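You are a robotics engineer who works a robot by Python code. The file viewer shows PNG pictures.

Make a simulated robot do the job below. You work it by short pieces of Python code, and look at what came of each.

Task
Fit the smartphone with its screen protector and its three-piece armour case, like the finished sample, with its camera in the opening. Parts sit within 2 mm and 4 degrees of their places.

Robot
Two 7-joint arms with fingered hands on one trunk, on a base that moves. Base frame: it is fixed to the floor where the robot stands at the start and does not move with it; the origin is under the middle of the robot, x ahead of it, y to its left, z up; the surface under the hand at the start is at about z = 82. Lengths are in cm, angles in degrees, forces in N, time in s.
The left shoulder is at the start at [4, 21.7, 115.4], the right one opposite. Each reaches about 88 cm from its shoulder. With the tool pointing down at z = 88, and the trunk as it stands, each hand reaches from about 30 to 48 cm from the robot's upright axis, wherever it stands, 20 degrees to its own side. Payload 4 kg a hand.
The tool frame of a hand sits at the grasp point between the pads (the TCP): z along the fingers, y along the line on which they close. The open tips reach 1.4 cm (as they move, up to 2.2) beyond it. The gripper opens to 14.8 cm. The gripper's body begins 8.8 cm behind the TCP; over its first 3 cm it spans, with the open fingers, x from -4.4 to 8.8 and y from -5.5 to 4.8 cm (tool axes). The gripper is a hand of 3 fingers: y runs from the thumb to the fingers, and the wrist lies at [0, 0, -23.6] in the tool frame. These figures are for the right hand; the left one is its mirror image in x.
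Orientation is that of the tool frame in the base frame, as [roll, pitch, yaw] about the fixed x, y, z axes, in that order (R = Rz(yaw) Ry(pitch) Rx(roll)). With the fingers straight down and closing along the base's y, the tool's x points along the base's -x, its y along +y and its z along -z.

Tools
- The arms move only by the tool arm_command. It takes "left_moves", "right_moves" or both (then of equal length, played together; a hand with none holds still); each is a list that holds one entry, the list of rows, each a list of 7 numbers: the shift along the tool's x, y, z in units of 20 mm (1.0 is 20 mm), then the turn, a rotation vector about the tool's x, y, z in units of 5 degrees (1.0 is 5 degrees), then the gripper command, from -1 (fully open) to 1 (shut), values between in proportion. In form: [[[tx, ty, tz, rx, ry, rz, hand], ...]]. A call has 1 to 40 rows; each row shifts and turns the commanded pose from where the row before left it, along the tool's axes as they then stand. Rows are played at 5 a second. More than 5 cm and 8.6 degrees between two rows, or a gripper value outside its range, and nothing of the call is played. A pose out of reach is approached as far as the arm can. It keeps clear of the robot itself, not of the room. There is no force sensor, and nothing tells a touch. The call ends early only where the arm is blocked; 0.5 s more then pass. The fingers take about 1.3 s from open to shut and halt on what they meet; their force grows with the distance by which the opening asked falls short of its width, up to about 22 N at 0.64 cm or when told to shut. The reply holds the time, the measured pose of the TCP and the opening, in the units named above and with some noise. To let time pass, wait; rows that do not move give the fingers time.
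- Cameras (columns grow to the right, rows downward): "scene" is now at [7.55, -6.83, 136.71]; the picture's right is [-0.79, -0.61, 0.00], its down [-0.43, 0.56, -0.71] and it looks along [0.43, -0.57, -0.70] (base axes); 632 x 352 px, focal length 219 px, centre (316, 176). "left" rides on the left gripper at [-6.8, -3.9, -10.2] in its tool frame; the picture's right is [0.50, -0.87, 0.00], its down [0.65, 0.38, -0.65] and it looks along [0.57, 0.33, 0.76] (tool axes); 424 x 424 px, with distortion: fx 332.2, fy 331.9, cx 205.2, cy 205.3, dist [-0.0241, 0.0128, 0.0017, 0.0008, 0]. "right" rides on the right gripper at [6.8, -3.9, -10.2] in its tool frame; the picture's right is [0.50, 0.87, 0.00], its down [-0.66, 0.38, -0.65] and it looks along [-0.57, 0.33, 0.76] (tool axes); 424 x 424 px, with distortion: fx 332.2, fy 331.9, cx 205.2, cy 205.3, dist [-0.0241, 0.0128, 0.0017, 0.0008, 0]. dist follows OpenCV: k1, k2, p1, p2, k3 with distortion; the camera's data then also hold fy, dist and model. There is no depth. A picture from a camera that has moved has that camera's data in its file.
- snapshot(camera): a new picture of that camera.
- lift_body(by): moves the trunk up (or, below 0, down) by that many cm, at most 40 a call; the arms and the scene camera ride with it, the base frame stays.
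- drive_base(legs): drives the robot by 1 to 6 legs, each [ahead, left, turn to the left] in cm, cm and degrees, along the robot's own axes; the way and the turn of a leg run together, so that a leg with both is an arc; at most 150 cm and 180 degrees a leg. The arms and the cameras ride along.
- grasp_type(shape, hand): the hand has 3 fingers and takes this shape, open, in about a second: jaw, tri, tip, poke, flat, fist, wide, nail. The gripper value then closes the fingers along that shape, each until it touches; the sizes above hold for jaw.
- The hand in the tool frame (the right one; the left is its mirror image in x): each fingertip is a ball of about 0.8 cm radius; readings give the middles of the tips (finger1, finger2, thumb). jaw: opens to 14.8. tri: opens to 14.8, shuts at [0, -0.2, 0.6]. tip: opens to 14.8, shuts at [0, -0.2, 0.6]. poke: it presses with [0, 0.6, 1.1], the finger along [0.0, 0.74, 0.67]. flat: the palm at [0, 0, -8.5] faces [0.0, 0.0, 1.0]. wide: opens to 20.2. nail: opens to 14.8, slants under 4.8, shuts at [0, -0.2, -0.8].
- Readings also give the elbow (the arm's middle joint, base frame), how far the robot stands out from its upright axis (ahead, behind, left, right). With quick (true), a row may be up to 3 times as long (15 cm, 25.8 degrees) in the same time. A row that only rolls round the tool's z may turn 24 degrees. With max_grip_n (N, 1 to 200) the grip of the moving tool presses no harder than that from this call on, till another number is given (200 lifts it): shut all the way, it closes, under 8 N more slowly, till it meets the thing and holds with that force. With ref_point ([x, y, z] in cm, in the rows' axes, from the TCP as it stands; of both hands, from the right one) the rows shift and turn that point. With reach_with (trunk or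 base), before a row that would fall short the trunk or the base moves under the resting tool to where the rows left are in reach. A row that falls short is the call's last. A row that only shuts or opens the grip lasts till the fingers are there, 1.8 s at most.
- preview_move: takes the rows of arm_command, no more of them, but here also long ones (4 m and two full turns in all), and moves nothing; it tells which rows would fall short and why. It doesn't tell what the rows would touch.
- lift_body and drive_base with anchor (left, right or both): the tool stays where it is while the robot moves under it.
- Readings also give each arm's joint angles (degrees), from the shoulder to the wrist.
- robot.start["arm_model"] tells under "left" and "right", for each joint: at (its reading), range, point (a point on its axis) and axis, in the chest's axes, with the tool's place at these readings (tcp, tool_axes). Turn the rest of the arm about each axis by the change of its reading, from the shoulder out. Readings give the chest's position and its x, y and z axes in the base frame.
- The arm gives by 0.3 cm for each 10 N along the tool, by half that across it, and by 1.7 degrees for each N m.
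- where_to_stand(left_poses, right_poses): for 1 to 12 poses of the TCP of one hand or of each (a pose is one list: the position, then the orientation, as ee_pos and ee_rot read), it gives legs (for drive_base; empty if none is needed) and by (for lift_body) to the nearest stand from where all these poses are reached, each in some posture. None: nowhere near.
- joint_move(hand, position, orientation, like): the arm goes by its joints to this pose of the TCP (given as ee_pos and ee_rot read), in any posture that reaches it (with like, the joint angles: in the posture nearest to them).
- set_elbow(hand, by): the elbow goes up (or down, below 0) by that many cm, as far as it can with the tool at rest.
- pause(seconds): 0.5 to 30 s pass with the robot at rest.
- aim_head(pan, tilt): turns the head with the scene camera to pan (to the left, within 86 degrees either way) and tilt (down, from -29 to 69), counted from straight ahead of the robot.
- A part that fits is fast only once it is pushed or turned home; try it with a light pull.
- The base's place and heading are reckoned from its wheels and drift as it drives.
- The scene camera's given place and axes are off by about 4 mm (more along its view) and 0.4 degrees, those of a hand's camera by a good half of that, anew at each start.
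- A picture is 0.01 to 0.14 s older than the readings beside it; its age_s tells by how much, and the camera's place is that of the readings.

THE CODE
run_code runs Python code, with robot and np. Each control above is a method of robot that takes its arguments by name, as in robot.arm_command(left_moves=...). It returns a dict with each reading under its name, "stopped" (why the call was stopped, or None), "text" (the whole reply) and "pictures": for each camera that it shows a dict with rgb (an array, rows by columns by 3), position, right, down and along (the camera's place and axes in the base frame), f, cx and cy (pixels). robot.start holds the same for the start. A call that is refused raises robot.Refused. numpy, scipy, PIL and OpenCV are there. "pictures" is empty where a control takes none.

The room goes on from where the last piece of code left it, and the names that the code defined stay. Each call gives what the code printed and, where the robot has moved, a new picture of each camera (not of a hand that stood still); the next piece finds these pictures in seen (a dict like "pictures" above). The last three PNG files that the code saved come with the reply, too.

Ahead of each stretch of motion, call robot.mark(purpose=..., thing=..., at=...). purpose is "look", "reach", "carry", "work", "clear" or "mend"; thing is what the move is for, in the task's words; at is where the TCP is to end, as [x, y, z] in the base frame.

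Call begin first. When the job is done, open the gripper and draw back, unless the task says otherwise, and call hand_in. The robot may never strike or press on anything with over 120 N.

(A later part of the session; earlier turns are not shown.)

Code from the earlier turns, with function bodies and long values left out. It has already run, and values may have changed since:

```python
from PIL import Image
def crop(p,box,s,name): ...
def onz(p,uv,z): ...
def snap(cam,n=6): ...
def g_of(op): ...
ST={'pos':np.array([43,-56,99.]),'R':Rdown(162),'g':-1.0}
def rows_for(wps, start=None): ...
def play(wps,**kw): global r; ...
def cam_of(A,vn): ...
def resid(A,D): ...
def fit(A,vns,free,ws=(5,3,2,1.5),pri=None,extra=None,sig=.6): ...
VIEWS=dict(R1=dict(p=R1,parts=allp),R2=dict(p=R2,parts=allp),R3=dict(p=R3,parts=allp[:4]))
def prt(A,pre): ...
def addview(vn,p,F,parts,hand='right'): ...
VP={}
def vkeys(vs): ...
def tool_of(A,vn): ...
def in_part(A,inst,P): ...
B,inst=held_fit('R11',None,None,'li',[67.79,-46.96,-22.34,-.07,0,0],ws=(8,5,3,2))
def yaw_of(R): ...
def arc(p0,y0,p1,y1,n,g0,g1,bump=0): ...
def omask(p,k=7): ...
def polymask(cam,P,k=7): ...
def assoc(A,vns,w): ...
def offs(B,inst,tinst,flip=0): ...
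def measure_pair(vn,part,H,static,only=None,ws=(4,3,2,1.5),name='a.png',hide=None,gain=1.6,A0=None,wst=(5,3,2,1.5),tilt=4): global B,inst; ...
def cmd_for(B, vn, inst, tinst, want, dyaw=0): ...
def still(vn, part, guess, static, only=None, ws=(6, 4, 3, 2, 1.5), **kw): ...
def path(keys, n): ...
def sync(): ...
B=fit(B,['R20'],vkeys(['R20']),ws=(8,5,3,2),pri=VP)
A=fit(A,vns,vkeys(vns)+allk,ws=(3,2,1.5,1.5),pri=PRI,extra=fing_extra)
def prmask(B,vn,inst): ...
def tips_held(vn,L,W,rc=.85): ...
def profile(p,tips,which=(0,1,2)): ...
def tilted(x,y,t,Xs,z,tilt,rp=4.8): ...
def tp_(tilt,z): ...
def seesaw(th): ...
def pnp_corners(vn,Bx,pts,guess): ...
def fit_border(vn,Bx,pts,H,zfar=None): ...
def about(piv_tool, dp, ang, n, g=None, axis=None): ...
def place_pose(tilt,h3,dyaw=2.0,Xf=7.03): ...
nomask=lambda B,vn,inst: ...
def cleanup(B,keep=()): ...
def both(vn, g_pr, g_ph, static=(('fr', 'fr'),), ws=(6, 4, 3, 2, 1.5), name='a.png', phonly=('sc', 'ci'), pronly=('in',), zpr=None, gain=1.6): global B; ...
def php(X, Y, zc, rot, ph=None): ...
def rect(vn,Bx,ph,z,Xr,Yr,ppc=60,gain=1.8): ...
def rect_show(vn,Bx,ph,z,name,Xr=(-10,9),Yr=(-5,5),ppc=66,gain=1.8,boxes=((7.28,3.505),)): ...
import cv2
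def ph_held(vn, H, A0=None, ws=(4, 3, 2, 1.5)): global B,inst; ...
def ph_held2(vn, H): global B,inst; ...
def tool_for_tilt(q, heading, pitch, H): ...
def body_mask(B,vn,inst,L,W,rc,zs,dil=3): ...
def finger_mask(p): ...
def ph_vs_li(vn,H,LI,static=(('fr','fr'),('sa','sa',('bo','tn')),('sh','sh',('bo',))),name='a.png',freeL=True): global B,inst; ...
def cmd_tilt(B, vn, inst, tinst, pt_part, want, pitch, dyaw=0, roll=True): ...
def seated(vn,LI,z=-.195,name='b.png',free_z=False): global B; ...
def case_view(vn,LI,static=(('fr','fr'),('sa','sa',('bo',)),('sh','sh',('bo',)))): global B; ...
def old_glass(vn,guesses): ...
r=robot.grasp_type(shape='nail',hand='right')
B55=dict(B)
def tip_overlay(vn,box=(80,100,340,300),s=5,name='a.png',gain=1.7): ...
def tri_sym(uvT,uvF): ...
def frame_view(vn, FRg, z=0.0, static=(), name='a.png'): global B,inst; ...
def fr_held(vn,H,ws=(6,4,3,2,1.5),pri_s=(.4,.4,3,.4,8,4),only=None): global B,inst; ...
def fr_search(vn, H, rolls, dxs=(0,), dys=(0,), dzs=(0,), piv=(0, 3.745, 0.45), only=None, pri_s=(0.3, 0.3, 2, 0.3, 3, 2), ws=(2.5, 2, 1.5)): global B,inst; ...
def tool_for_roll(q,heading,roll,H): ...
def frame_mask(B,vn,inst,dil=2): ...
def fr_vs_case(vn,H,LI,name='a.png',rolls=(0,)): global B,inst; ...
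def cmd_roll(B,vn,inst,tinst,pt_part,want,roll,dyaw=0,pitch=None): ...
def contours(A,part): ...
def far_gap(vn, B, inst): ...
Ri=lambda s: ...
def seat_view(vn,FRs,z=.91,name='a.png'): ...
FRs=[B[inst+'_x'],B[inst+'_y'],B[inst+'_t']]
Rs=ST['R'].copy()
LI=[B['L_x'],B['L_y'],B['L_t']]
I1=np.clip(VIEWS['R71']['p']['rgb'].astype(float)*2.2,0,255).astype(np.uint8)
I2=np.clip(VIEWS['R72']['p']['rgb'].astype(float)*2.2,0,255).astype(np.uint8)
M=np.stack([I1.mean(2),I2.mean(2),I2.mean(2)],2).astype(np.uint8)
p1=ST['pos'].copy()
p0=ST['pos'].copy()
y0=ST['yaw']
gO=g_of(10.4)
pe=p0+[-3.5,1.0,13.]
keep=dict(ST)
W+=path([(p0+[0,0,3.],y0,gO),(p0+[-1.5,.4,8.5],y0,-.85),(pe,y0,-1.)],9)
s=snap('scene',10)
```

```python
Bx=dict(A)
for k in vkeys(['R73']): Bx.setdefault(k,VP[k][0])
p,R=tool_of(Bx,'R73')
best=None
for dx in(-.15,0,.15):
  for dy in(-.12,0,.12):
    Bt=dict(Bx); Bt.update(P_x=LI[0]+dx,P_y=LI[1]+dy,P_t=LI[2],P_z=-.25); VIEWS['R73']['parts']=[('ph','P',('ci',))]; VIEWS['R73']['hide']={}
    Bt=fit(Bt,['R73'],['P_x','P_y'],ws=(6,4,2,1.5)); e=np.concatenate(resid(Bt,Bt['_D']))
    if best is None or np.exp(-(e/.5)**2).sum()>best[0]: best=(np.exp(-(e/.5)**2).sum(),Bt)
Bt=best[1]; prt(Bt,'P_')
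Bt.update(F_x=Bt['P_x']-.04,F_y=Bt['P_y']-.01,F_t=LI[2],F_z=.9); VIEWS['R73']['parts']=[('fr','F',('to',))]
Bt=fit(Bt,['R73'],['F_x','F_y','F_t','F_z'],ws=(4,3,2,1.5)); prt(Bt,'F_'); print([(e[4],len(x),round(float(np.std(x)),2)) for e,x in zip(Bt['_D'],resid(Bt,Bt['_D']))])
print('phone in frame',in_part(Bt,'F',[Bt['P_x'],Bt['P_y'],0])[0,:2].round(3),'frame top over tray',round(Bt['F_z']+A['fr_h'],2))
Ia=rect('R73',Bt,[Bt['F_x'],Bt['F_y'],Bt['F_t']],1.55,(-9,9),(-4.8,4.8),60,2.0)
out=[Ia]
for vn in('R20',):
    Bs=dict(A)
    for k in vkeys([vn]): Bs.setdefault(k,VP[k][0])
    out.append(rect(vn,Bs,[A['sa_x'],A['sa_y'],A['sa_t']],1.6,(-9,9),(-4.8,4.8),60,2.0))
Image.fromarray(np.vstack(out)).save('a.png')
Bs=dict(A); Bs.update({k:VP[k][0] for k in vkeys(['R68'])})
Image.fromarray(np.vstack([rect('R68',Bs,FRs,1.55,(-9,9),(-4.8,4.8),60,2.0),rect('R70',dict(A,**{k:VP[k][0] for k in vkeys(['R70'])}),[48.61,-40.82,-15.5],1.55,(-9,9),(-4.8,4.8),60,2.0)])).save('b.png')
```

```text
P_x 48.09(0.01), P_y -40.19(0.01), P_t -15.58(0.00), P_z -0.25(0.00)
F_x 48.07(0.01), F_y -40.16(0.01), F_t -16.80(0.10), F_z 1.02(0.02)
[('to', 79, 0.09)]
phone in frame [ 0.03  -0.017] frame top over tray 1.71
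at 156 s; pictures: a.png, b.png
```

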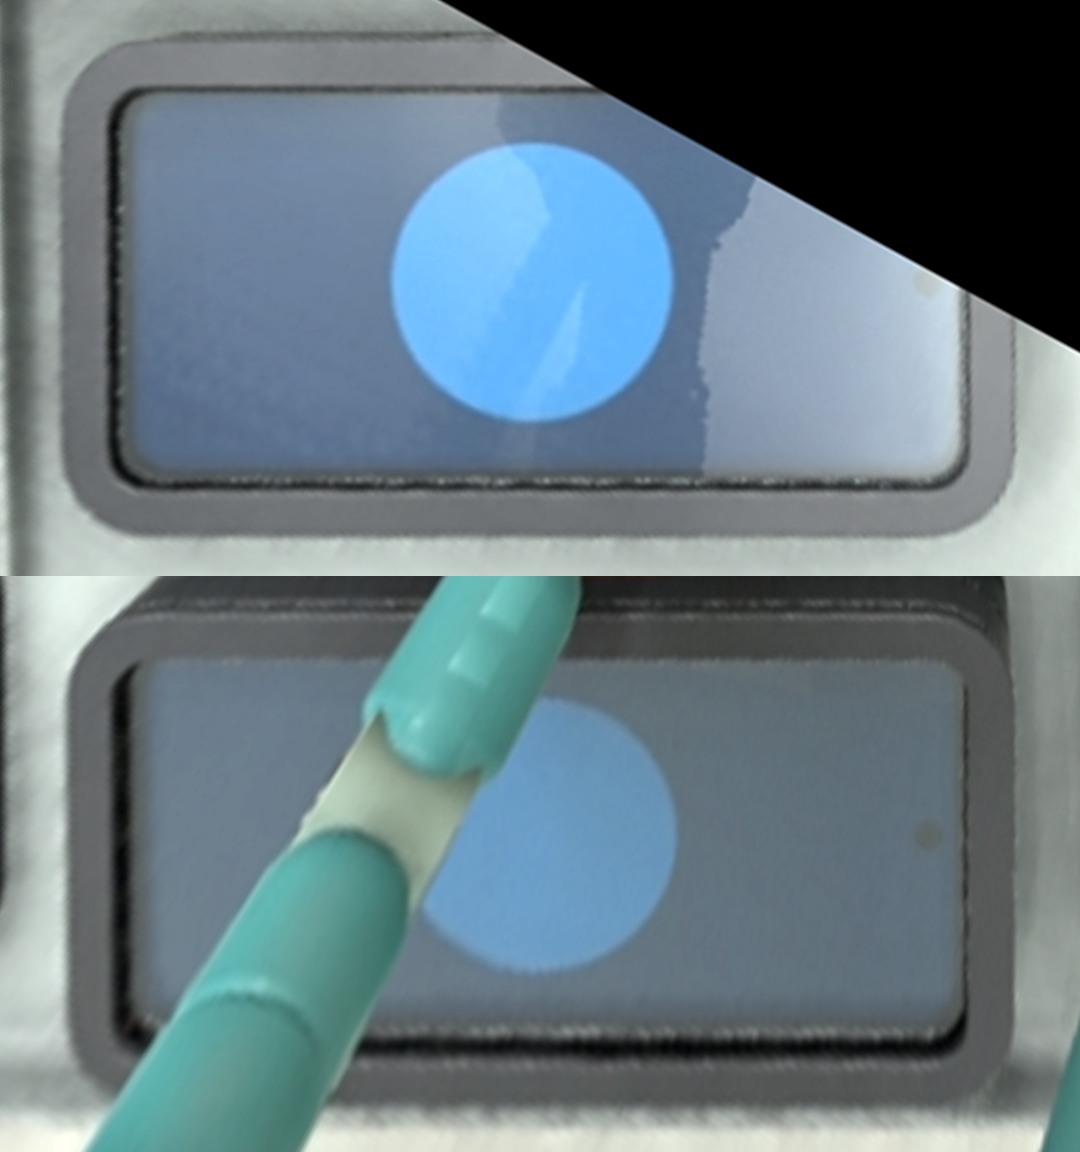

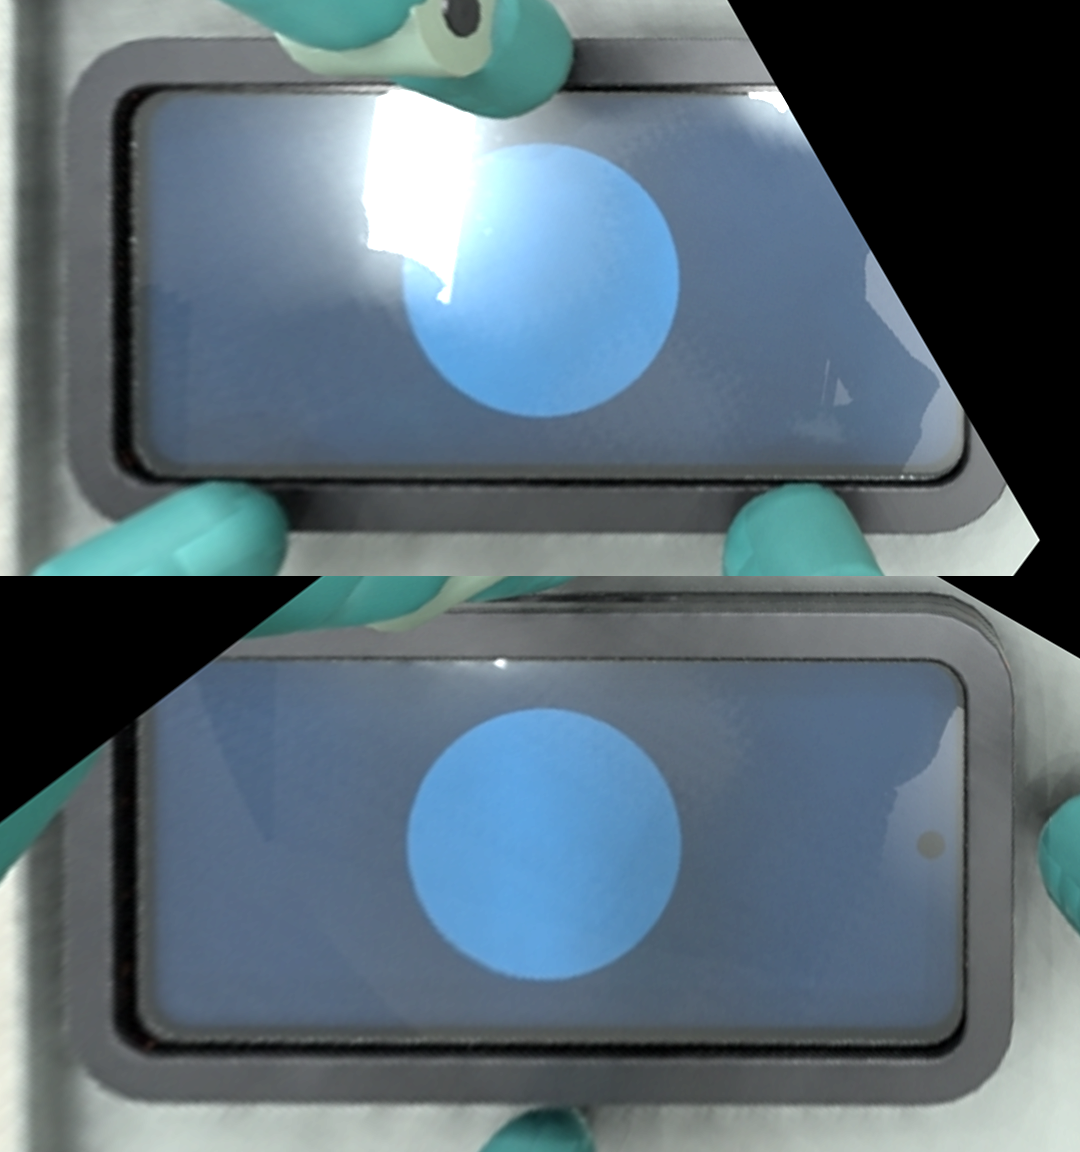

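```python
_cont5=contours
def contours(A,part):
    if part!='rs': return _cont5(A,part)
    L,W,h=A['rs_L'],A['rs_W'],A['rs_h']; out=[]
    y=np.linspace(-.85,.85,12)*L/2; x=np.linspace(-.5,.5,3)*W/2
    xy=np.vstack([np.c_[np.full(12,s*W/2),y] for s in(-1,1)]+[np.c_[x,np.full(3,s*L/2)] for s in(-1,1)])
    n=np.vstack([np.tile([s,0.],(12,1)) for s in(-1,1)]+[np.tile([0.,s],(3,1)) for s in(-1,1)])
    return [('to',xy,n,h,'RB','fall',-1,8),('bo',xy,n,0.,'RB','fall',2,8)]
def oblobs(vn,Bx):
    I=VIEWS[vn]['p']['rgb'].astype(int); m=((I[...,0]-I[...,2])>70).astype(np.uint8); n,lab,st,ce=cv2.connectedComponentsWithStats(m)
    return [np.round(onz(cam_of(Bx,vn),c,A['zt']+.45).ravel()[:2],2).tolist()+[int(s[4])] for s,c in zip(st[1:],ce[1:]) if s[4]>60]
print('R55',oblobs('R55',B55))
for vn in('R49','R67','R68','R70','R72','R73'):
    print(vn,oblobs(vn,dict(A,**{k:VP[k][0] for k in vkeys([vn])})))
```

```text
R55 [[41.71, -41.4, 1418], [48.7, -37.05, 940], [54.46, -41.28, 1801], [41.38, -49.74, 787], [48.1, -51.64, 607], [59.6, -54.73, 536], [66.32, -56.57, 464]]
R49 [[44.25, -36.34, 2311], [41.31, -49.88, 683], [47.45, -53.6, 99], [59.61, -54.74, 567], [65.96, -58.62, 89]]
R67 [[41.32, -49.94, 675]]
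R68 [[48.17, -51.3, 1050], [41.32, -49.91, 765]]
R70 [[48.12, -51.52, 669], [41.66, -48.58, 297]]
R72 [[48.17, -51.64, 667], [41.7, -48.65, 315]]
R73 [[47.93, -51.24, 470], [41.18, -49.36, 417]]
at 156 s; pictures: none, as the robot has not moved
```

```python
A.update(rs_L=3.8,rs_W=.55,rs_h=.6)
Br=dict(B55); Br.update(rs_L=3.8,rs_W=.55,rs_h=.6)
VIEWS['R55']['hide']={}
for nm,(x,y) in (('a',(41.35,-49.85)),('b',(48.1,-51.72))): Br.update({nm+'_x':x,nm+'_y':y,nm+'_t':-15.35,nm+'_z':0.})
VIEWS['R55']['parts']=[('rs','a'),('rs','b')]
Br=fit(Br,['R55'],['a_x','a_y','b_x','b_y','rs_L','rs_W','rs_h'],ws=(6,4,3,2,1.5),pri={'rs_h':(.6,.02)}); prt(Br,'a_'); prt(Br,'b_'); prt(Br,'rs_')
B2=dict(Bt); B2.update({k:Br[k] for k in Br if k[:2] in('a_','b_') or k[:3]=='rs_'})
for nm in 'ab': B2[nm+'_x']-=.2; B2[nm+'_y']+=.5
VIEWS['R73']['parts']=[('rs','a'),('rs','b')]
B2=fit(B2,['R73'],['a_x','a_y','b_x','b_y','a_t','b_t'],ws=(6,4,3,2,1.5)); prt(B2,'a_'); prt(B2,'b_')
for Bq,tag,c in ((Br,'before',np.array([48.46,-40.77])),(B2,'now',np.array([Bt['F_x'],Bt['F_y']]))):
    a=np.array([Bq['a_x'],Bq['a_y']]); b=np.array([Bq['b_x'],Bq['b_y']]); u=(b-a)/np.linalg.norm(b-a)
    print(tag,'rest spacing %.2f heading %.2f'%(np.linalg.norm(b-a),np.degrees(np.arctan2(u[1],u[0]))),'mid',((a+b)/2).round(2),'case from rests',np.round([(c-a)@u,(c-a)@[-u[1],u[0]]],2))
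B3=dict(Bt); B3.update(F_a=0.,F_b=0.); VIEWS['R73']['parts']=[('fr','F',('to',))]
B3=fit(B3,['R73'],['F_x','F_y','F_t','F_z','F_a','F_b'],ws=(2,1.5)); prt(B3,'F_')
VIEWS['R73']['parts']=[('fr','F',('to',)),('ph','P',('ci',))]
B3=fit(B3,['R73'],['P_x','P_y','P_z'],ws=(2,1.5)); prt(B3,'P_'); print('frame top over screen %.2f (sample %.2f)'%(B3['F_z']+A['fr_h']-B3['P_z']-A['ph_h'],A['sa_h']-A['sa_hp']))
```

```text
a_x 41.20(0.01), a_y -50.23(0.03), a_t -15.35(0.00), a_z 0.00(0.00)
b_x 48.11(0.01), b_y -52.12(0.03), b_t -15.35(0.00), b_z 0.00(0.00)
rs_L 4.21(0.04), rs_W 0.59(0.02), rs_h 0.60(0.02)
a_x 41.09(0.02), a_y -49.54(0.04), a_t -15.27(0.99), a_z 0.00(0.00)
b_x 47.79(0.02), b_y -51.46(0.03), b_t -15.29(0.71), b_z 0.00(0.00)
before rest spacing 7.17 heading -15.31 mid [ 44.65 -51.17] case from rests [ 4.51 11.04]
now rest spacing 6.97 heading -16.03 mid [ 44.44 -50.5 ] case from rests [ 4.11 10.94]
F_x 48.07(0.04), F_y -40.17(0.05), F_t -16.85(0.59), F_z 1.02(0.05), F_a 0.16(1.50), F_b 0.06(0.96)
P_x 48.10(0.02), P_y -40.17(0.02), P_t -15.58(0.00), P_z -0.18(0.07)
frame top over screen 0.40 (sample 0.32)
at 156 s; pictures: none, as the robot has not moved
```

Request:
hand_in()

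```text
Handed in.
```

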